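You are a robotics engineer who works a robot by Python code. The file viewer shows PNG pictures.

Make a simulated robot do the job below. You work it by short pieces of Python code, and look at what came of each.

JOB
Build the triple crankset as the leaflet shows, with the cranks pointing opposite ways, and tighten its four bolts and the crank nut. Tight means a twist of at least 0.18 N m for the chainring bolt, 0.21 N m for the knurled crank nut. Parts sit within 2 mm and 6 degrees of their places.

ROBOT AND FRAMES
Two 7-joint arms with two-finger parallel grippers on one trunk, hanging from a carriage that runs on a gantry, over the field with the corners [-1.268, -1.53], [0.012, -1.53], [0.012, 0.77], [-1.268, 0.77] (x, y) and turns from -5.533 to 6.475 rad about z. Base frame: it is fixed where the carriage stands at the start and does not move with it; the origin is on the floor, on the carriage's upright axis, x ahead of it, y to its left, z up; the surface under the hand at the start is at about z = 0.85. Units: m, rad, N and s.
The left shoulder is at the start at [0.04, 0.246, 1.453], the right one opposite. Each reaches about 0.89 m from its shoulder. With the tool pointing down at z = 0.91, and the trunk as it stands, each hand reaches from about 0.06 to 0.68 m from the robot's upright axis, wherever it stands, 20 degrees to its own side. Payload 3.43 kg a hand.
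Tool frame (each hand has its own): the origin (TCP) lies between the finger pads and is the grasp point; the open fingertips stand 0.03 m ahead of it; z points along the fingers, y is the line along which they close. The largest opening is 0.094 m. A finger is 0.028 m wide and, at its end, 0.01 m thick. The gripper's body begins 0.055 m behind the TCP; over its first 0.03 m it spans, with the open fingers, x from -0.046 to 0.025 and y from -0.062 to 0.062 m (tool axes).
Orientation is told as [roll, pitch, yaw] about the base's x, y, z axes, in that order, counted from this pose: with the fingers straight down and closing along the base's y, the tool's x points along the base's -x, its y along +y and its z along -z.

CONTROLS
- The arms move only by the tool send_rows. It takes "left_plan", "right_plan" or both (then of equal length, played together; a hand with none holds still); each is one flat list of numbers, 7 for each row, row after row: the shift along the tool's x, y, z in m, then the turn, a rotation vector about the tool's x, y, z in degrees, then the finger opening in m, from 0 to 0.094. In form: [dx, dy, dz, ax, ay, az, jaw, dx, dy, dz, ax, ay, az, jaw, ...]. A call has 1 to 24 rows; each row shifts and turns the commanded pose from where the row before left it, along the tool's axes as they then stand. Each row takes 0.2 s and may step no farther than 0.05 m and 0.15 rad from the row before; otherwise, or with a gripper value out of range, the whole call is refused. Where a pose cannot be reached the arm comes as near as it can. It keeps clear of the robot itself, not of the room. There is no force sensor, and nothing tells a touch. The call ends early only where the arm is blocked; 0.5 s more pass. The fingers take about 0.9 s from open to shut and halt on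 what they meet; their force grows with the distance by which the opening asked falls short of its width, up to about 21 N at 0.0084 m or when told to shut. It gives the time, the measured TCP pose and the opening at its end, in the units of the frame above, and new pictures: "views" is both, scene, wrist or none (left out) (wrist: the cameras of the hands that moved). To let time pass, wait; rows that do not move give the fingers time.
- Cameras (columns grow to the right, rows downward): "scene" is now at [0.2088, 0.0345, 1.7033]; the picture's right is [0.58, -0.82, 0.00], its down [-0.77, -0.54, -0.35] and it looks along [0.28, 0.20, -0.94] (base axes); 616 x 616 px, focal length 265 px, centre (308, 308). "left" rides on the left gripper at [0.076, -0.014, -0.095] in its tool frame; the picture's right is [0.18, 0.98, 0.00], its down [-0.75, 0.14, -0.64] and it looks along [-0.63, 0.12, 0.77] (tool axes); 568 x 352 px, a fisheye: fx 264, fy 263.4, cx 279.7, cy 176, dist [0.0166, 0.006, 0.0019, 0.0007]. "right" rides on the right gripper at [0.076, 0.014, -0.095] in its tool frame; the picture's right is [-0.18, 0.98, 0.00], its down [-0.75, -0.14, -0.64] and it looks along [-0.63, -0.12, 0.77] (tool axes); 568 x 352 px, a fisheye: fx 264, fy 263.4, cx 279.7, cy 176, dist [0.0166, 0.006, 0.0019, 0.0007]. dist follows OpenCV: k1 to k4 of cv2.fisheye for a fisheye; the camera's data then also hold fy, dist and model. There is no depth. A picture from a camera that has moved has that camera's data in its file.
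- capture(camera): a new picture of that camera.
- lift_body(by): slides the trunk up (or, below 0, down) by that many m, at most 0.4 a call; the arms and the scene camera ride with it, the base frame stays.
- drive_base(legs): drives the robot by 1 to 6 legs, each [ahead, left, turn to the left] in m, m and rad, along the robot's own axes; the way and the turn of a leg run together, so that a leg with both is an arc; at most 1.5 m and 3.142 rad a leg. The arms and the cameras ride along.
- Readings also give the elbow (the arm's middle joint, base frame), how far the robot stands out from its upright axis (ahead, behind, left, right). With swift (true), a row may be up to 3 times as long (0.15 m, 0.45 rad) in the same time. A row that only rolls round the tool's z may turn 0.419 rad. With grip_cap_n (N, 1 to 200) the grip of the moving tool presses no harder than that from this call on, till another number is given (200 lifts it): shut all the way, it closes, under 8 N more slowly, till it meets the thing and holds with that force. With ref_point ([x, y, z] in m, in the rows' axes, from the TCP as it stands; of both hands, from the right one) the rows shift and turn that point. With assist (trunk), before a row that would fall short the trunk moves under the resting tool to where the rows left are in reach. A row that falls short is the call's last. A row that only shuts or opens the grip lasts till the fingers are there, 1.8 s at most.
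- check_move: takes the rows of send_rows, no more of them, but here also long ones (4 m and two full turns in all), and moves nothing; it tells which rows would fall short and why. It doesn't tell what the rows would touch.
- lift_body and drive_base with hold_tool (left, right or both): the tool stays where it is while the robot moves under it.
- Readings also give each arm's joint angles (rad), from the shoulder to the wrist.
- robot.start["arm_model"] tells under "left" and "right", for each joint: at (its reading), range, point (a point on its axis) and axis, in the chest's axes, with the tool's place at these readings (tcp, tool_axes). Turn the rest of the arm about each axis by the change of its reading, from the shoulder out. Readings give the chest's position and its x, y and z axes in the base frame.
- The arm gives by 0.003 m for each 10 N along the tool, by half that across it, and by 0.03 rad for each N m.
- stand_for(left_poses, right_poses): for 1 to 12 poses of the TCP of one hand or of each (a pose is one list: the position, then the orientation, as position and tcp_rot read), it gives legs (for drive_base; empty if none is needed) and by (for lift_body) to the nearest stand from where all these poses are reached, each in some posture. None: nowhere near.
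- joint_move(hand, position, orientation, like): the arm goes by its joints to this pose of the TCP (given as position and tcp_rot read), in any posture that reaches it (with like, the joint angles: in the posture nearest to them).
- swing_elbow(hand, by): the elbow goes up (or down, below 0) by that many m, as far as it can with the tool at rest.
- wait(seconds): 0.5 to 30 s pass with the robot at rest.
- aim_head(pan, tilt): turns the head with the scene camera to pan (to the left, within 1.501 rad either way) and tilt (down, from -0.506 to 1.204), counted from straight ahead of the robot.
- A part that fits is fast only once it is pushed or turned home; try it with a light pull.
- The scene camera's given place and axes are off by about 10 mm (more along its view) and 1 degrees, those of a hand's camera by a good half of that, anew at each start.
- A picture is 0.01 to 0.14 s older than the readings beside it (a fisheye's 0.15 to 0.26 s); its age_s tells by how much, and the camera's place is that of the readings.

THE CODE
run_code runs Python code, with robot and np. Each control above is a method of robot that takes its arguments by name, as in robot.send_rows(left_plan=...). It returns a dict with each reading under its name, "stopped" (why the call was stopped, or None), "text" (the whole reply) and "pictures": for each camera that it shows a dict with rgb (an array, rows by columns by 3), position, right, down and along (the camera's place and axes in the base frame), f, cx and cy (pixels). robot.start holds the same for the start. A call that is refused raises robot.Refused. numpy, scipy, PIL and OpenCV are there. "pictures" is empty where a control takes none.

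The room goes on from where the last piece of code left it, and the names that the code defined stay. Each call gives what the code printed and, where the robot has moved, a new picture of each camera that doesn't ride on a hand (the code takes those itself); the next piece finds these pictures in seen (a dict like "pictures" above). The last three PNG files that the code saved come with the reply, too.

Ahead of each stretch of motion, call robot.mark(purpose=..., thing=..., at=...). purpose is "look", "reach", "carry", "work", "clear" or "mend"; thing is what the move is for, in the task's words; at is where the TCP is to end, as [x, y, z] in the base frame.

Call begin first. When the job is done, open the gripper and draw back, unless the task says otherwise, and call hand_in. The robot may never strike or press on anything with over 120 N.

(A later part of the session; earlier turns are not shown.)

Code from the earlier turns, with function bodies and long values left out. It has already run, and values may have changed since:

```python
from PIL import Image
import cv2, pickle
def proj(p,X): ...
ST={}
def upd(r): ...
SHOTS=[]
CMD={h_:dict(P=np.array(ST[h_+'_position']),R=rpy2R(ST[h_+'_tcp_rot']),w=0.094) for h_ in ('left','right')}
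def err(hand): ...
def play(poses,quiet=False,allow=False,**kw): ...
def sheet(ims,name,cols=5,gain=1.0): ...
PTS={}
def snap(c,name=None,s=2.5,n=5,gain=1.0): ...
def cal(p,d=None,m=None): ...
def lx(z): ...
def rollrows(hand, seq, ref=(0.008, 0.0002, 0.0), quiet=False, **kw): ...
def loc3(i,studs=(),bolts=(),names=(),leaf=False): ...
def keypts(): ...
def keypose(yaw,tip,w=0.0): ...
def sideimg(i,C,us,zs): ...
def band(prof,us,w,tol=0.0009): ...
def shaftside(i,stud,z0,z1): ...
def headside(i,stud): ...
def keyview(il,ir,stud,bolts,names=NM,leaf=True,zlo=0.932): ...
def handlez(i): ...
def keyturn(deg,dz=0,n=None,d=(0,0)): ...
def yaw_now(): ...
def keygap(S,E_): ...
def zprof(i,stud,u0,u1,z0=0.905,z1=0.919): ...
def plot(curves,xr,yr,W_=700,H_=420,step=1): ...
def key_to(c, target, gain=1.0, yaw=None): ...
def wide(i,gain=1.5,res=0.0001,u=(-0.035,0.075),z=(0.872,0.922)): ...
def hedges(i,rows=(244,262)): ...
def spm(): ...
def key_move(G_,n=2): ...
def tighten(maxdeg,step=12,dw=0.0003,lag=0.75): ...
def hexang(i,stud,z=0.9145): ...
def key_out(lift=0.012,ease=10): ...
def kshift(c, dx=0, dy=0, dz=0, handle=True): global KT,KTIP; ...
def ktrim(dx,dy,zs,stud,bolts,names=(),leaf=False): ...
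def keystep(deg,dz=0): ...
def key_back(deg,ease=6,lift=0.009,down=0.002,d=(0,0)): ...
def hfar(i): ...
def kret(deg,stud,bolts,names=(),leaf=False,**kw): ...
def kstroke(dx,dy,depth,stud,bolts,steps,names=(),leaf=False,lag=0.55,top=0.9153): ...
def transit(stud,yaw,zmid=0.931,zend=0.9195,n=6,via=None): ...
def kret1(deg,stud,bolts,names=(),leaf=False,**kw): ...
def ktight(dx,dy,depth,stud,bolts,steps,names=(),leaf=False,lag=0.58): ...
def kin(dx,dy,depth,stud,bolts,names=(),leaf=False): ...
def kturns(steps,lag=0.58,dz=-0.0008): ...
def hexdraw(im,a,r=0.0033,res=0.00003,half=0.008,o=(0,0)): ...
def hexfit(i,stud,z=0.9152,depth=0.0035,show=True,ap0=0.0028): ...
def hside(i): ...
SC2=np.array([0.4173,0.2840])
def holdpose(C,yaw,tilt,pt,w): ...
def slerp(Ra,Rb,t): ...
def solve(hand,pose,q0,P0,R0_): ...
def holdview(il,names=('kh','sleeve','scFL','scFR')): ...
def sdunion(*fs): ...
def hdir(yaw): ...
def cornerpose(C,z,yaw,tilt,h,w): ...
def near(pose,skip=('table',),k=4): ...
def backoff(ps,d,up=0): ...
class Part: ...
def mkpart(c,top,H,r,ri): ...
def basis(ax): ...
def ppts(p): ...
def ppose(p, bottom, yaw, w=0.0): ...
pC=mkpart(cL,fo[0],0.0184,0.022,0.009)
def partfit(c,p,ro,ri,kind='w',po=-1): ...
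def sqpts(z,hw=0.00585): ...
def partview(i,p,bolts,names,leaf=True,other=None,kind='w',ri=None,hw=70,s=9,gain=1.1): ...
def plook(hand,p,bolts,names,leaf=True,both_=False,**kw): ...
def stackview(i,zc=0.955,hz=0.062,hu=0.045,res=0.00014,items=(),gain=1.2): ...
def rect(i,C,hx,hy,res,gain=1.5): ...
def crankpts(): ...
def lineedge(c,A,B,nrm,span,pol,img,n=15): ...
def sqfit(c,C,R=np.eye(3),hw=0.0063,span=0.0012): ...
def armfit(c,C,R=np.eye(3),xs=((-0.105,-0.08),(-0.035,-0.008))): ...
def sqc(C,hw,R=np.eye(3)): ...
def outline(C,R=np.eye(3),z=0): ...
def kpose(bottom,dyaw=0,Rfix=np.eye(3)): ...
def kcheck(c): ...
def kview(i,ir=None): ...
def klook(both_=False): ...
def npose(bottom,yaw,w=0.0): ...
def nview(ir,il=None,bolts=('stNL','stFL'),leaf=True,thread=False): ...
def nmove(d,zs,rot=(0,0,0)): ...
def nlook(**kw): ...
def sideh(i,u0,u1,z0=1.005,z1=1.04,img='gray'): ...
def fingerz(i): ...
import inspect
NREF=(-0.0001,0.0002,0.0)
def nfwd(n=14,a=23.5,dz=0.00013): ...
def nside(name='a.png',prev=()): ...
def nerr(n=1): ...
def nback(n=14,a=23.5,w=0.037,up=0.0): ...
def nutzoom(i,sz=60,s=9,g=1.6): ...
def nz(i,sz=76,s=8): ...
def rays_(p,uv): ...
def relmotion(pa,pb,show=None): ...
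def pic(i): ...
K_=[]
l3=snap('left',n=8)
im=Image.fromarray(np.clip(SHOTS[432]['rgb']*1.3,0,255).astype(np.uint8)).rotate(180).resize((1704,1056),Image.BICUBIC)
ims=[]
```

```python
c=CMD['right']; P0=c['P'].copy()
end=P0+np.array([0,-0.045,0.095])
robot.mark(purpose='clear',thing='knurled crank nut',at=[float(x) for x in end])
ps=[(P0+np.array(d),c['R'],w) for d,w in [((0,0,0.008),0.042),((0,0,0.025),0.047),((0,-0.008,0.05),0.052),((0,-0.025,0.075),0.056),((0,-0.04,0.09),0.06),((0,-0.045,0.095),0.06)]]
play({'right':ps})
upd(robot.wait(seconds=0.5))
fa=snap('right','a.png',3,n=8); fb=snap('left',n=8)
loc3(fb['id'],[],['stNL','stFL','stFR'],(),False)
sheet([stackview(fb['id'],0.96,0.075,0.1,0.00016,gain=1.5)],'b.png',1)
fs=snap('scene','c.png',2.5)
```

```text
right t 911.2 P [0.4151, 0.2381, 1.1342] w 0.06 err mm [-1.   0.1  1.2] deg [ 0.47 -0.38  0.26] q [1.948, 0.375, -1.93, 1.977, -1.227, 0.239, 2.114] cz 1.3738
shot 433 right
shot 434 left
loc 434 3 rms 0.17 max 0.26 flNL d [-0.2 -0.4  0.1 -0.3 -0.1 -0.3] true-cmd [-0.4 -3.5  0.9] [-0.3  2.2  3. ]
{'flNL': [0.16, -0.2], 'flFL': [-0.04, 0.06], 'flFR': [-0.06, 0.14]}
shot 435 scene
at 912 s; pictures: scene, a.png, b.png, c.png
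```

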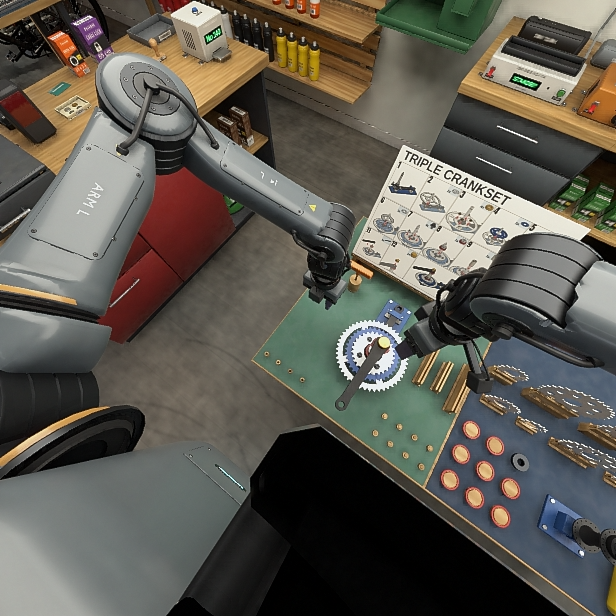

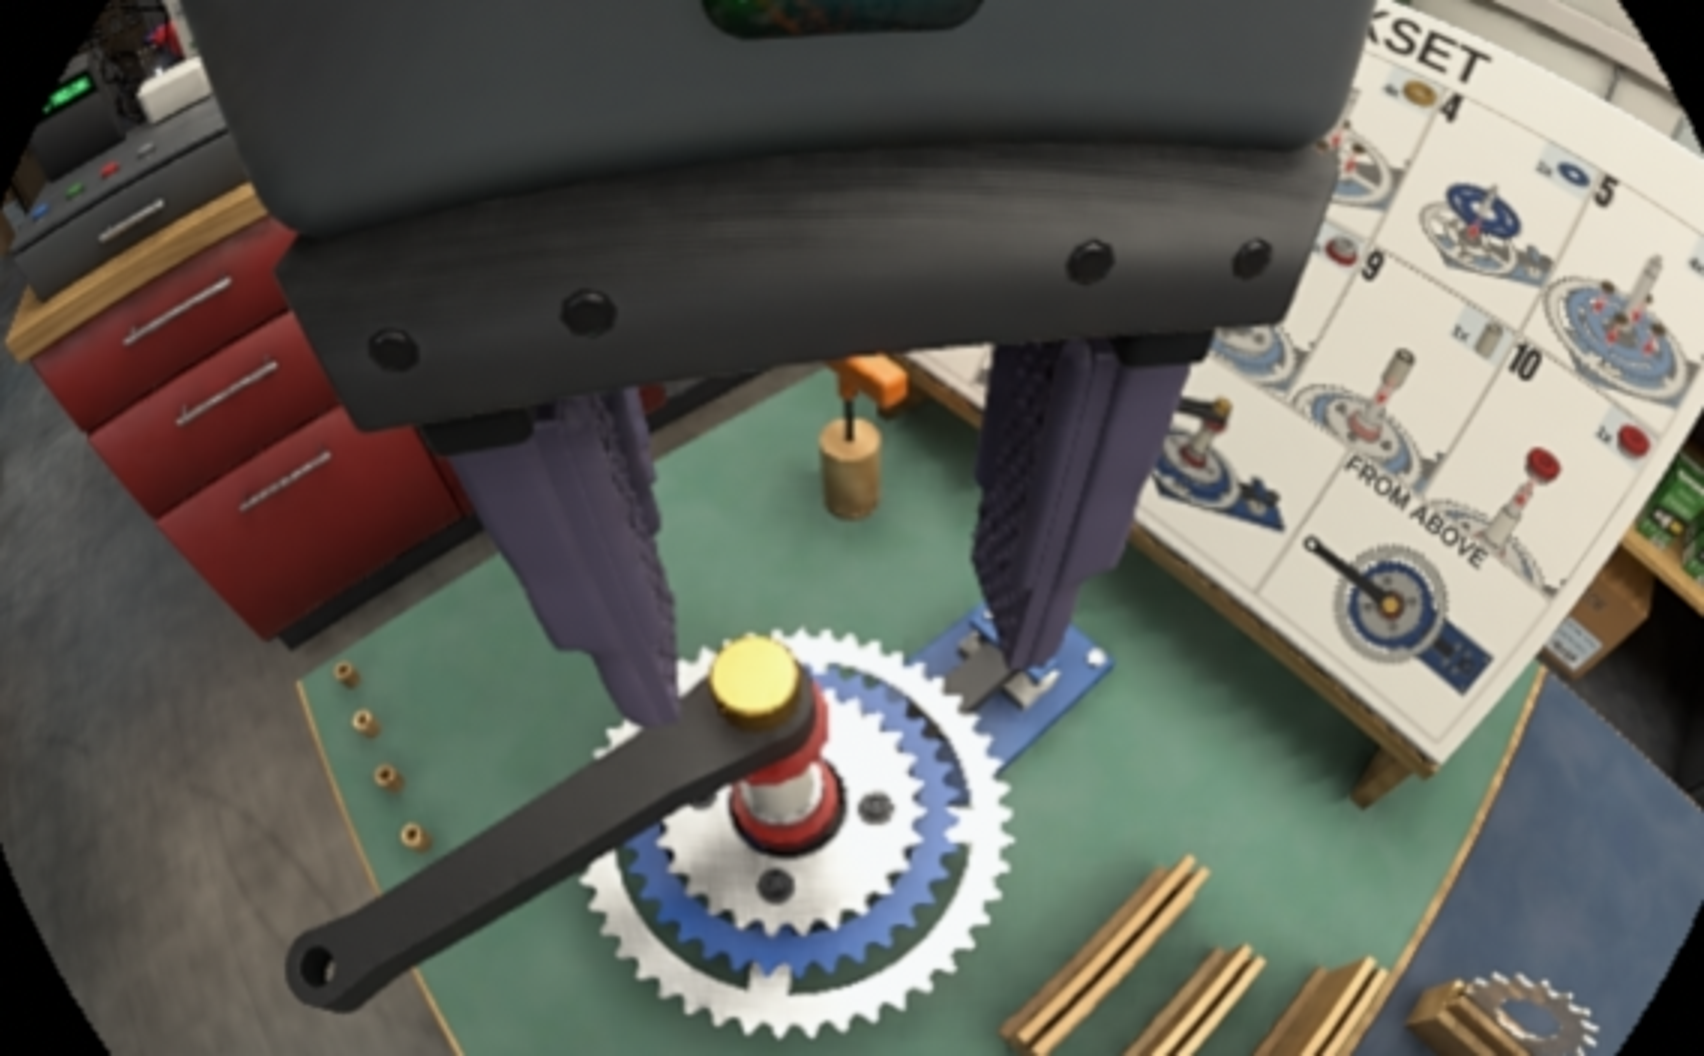

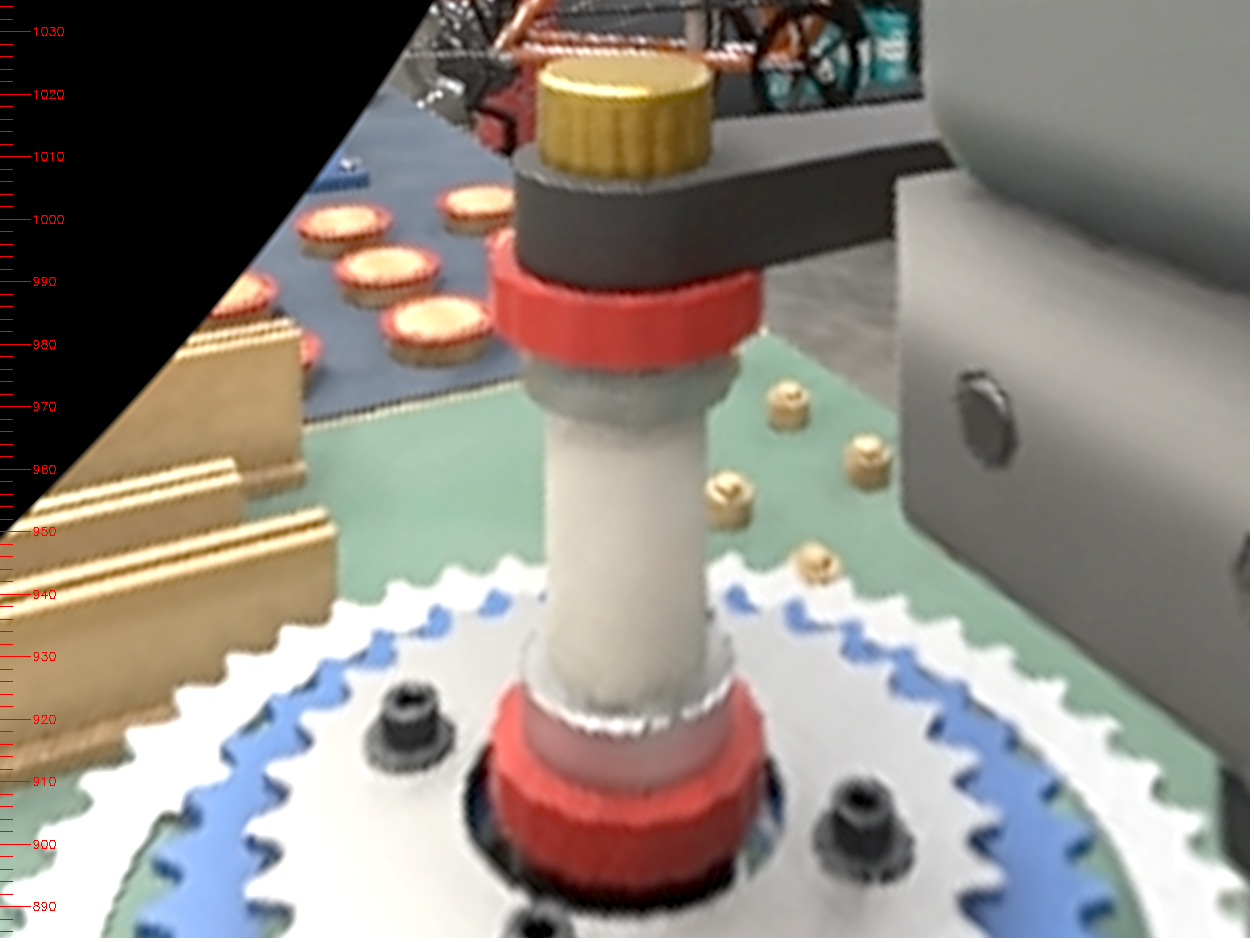

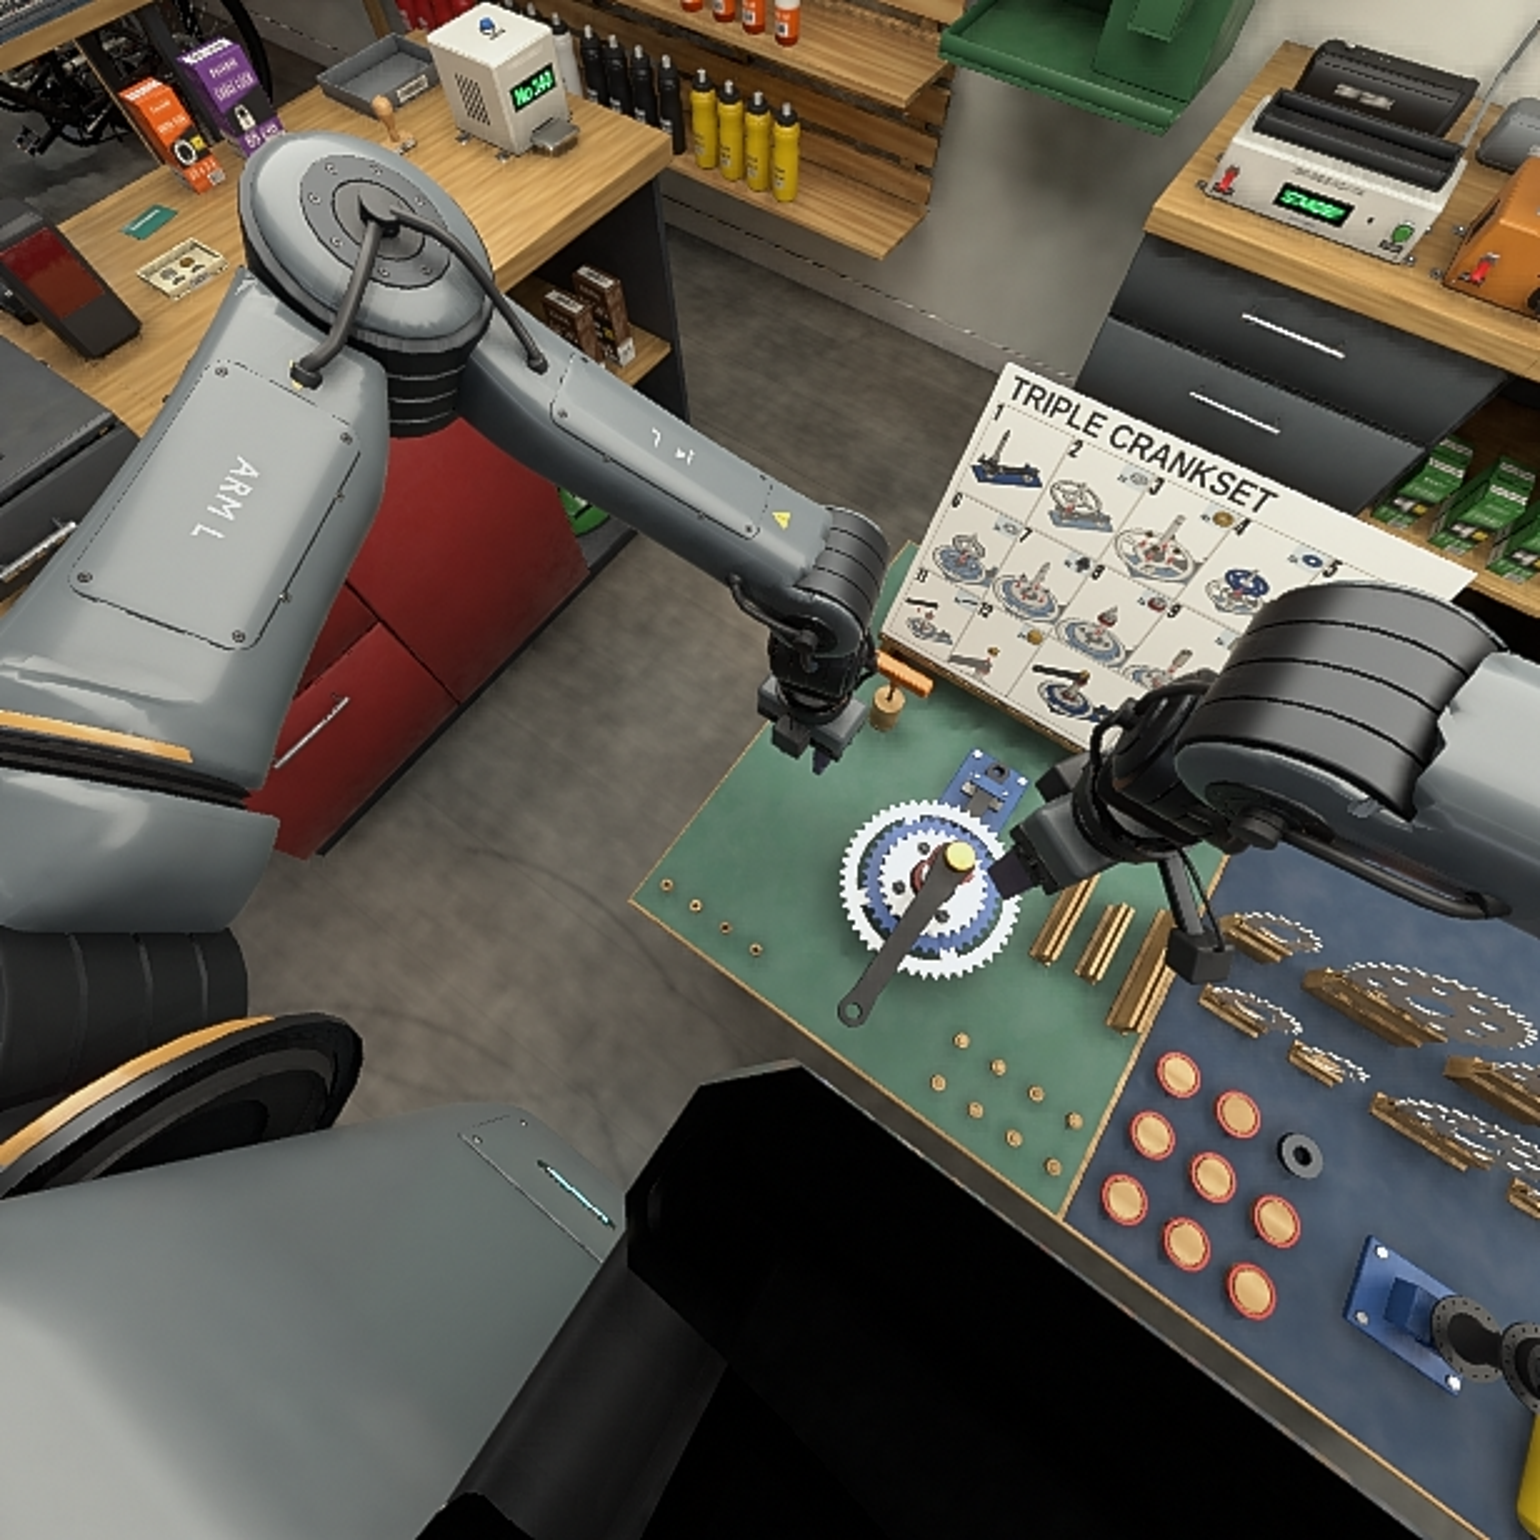

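```python
print(vars(pC) if hasattr(pC,'__dict__') else pC)
c=loc3(433,[],['stNR','stFR'],(),True)
def top(c,z,x0,x1,y0,y1,res=0.0002,g=1.6):
    X,Y=np.meshgrid(np.arange(x0,x1,res),np.arange(y1,y0,-res)); uv=proj(c,np.c_[X.ravel(),Y.ravel(),np.full(X.size,z)]).astype(np.float32)
    im=cv2.remap(c['rgb'],uv[:,0].reshape(X.shape),uv[:,1].reshape(X.shape),cv2.INTER_CUBIC); im=(255*np.clip(im/255.*g,0,1)**0.7).astype(np.uint8)
    y=int(round((y1-SC2[1])/res)); cv2.line(im,(0,y),(im.shape[1],y),(255,0,0),1)
    for x in np.arange(np.ceil(x0*100)/100,x1,0.01): u=int(round((x-x0)/res)); cv2.line(im,(u,y-5),(u,y+5),(255,0,0),1); cv2.putText(im,'%d'%round(x*100),(u-8,12),0,0.35,(255,255,0),1)
    return im
c2=loc3(431,[],['stNR','stFR'],(),True); c3=cal(411)
sheet([top(c,1.0095,0.22,0.45,0.254,0.314),top(c2,1.0095,0.22,0.45,0.254,0.314),top(c3,1.0095,0.22,0.45,0.254,0.314)],'a.png',1)
print({k:np.round(v,4).tolist() for k,v in PTS.items() if not k.startswith('L')})
```

```text
{'top': array([-0.0012,  0.0005,  0.0187]), 'ax': array([ 0.7274,  0.0034, -0.6862]), 'H': 0.0184, 'r': 0.022, 'ri': 0.009}
loc 433 25 rms 0.10 max 0.26 flNR d [-0.1 -0.  -0.1  0.9 -0.4  0.7] true-cmd [-0.6 -0.   0.5] [ 9.5 -5.1  3.8]
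{'flNR': [-0.22, -0.13], 'flFR': [0.04, -0.01]}
loc 431 17 rms 0.12 max 0.41 flNR d [ 0.1 -0.7  0.1 -0.9 -0.6  1.2] true-cmd [1.4 1.  2.1] [ 0.3 -7.5  3.8]
{'flNR': [-0.31, -0.26], 'flFR': [0.06, 0.05]}
{'stFL': [0.4441, 0.3109, 0.907], 'stNL': [0.3905, 0.3108, 0.907], 'stNR': [0.3905, 0.257, 0.907], 'stFR': [0.4442, 0.2573, 0.907], 'scNL': [0.3815, 0.3148, 0.8609], 'scFL': [0.603, 0.3155, 0.8609], 'scFR': [0.6031, 0.2535, 0.8609], 'sp1': [0.6063, 0.1221, 0.8541], 'sp2': [0.5028, 0.1929, 0.8541], 'cupS': [0.3601, 0.3679, 0.8684], 'sleeve': [0.6198, 0.3637, 0.8932], 'scNR': [0.3814, 0.2528, 0.8609], 'kh': [0.5816, 0.4395, 0.9048], 'sp3': [0.4058, 0.1762, 0.8541], 'sp4': [0.3089, 0.1944, 0.8541], 'sp5': [0.3087, 0.1104, 0.8541], 'sp6': [0.2795, 0.0268, 0.8541], 'sp7': [0.4569, -0.0042, 0.8541], 'p8': [0.5024, 0.2601, 0.863], 'nut': [0.2716, 0.2153, 0.865], 'sp2b': [0.5885, 0.1972, 0.8541], 'flNR': [0.3905, 0.257, 0.9087], 'flNL': [0.3905, 0.3108, 0.9087], 'flFL': [0.4441, 0.3109, 0.9087], 'flFR': [0.4442, 0.2573, 0.9087]}
at 912 s; pictures: a.png
```

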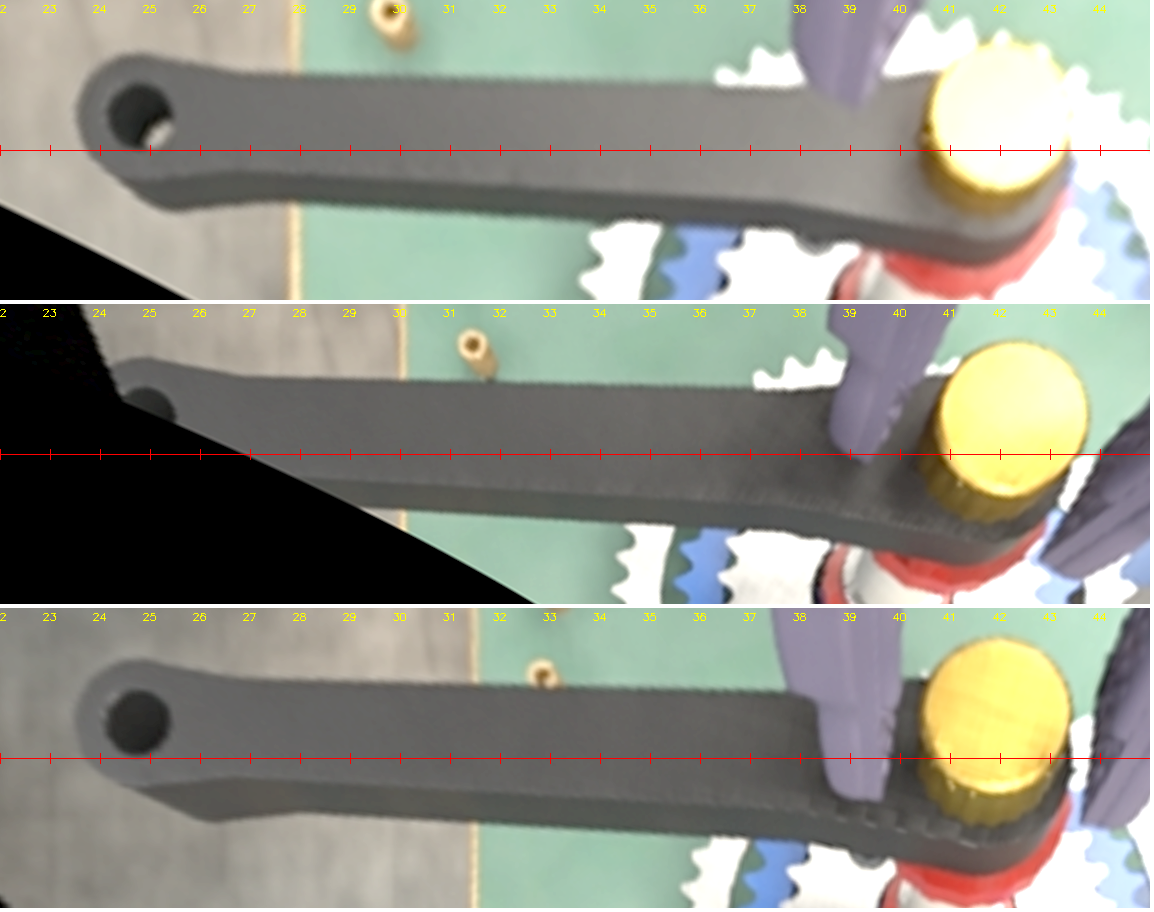

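Request:
hand_in()

```text
Handed in.
```

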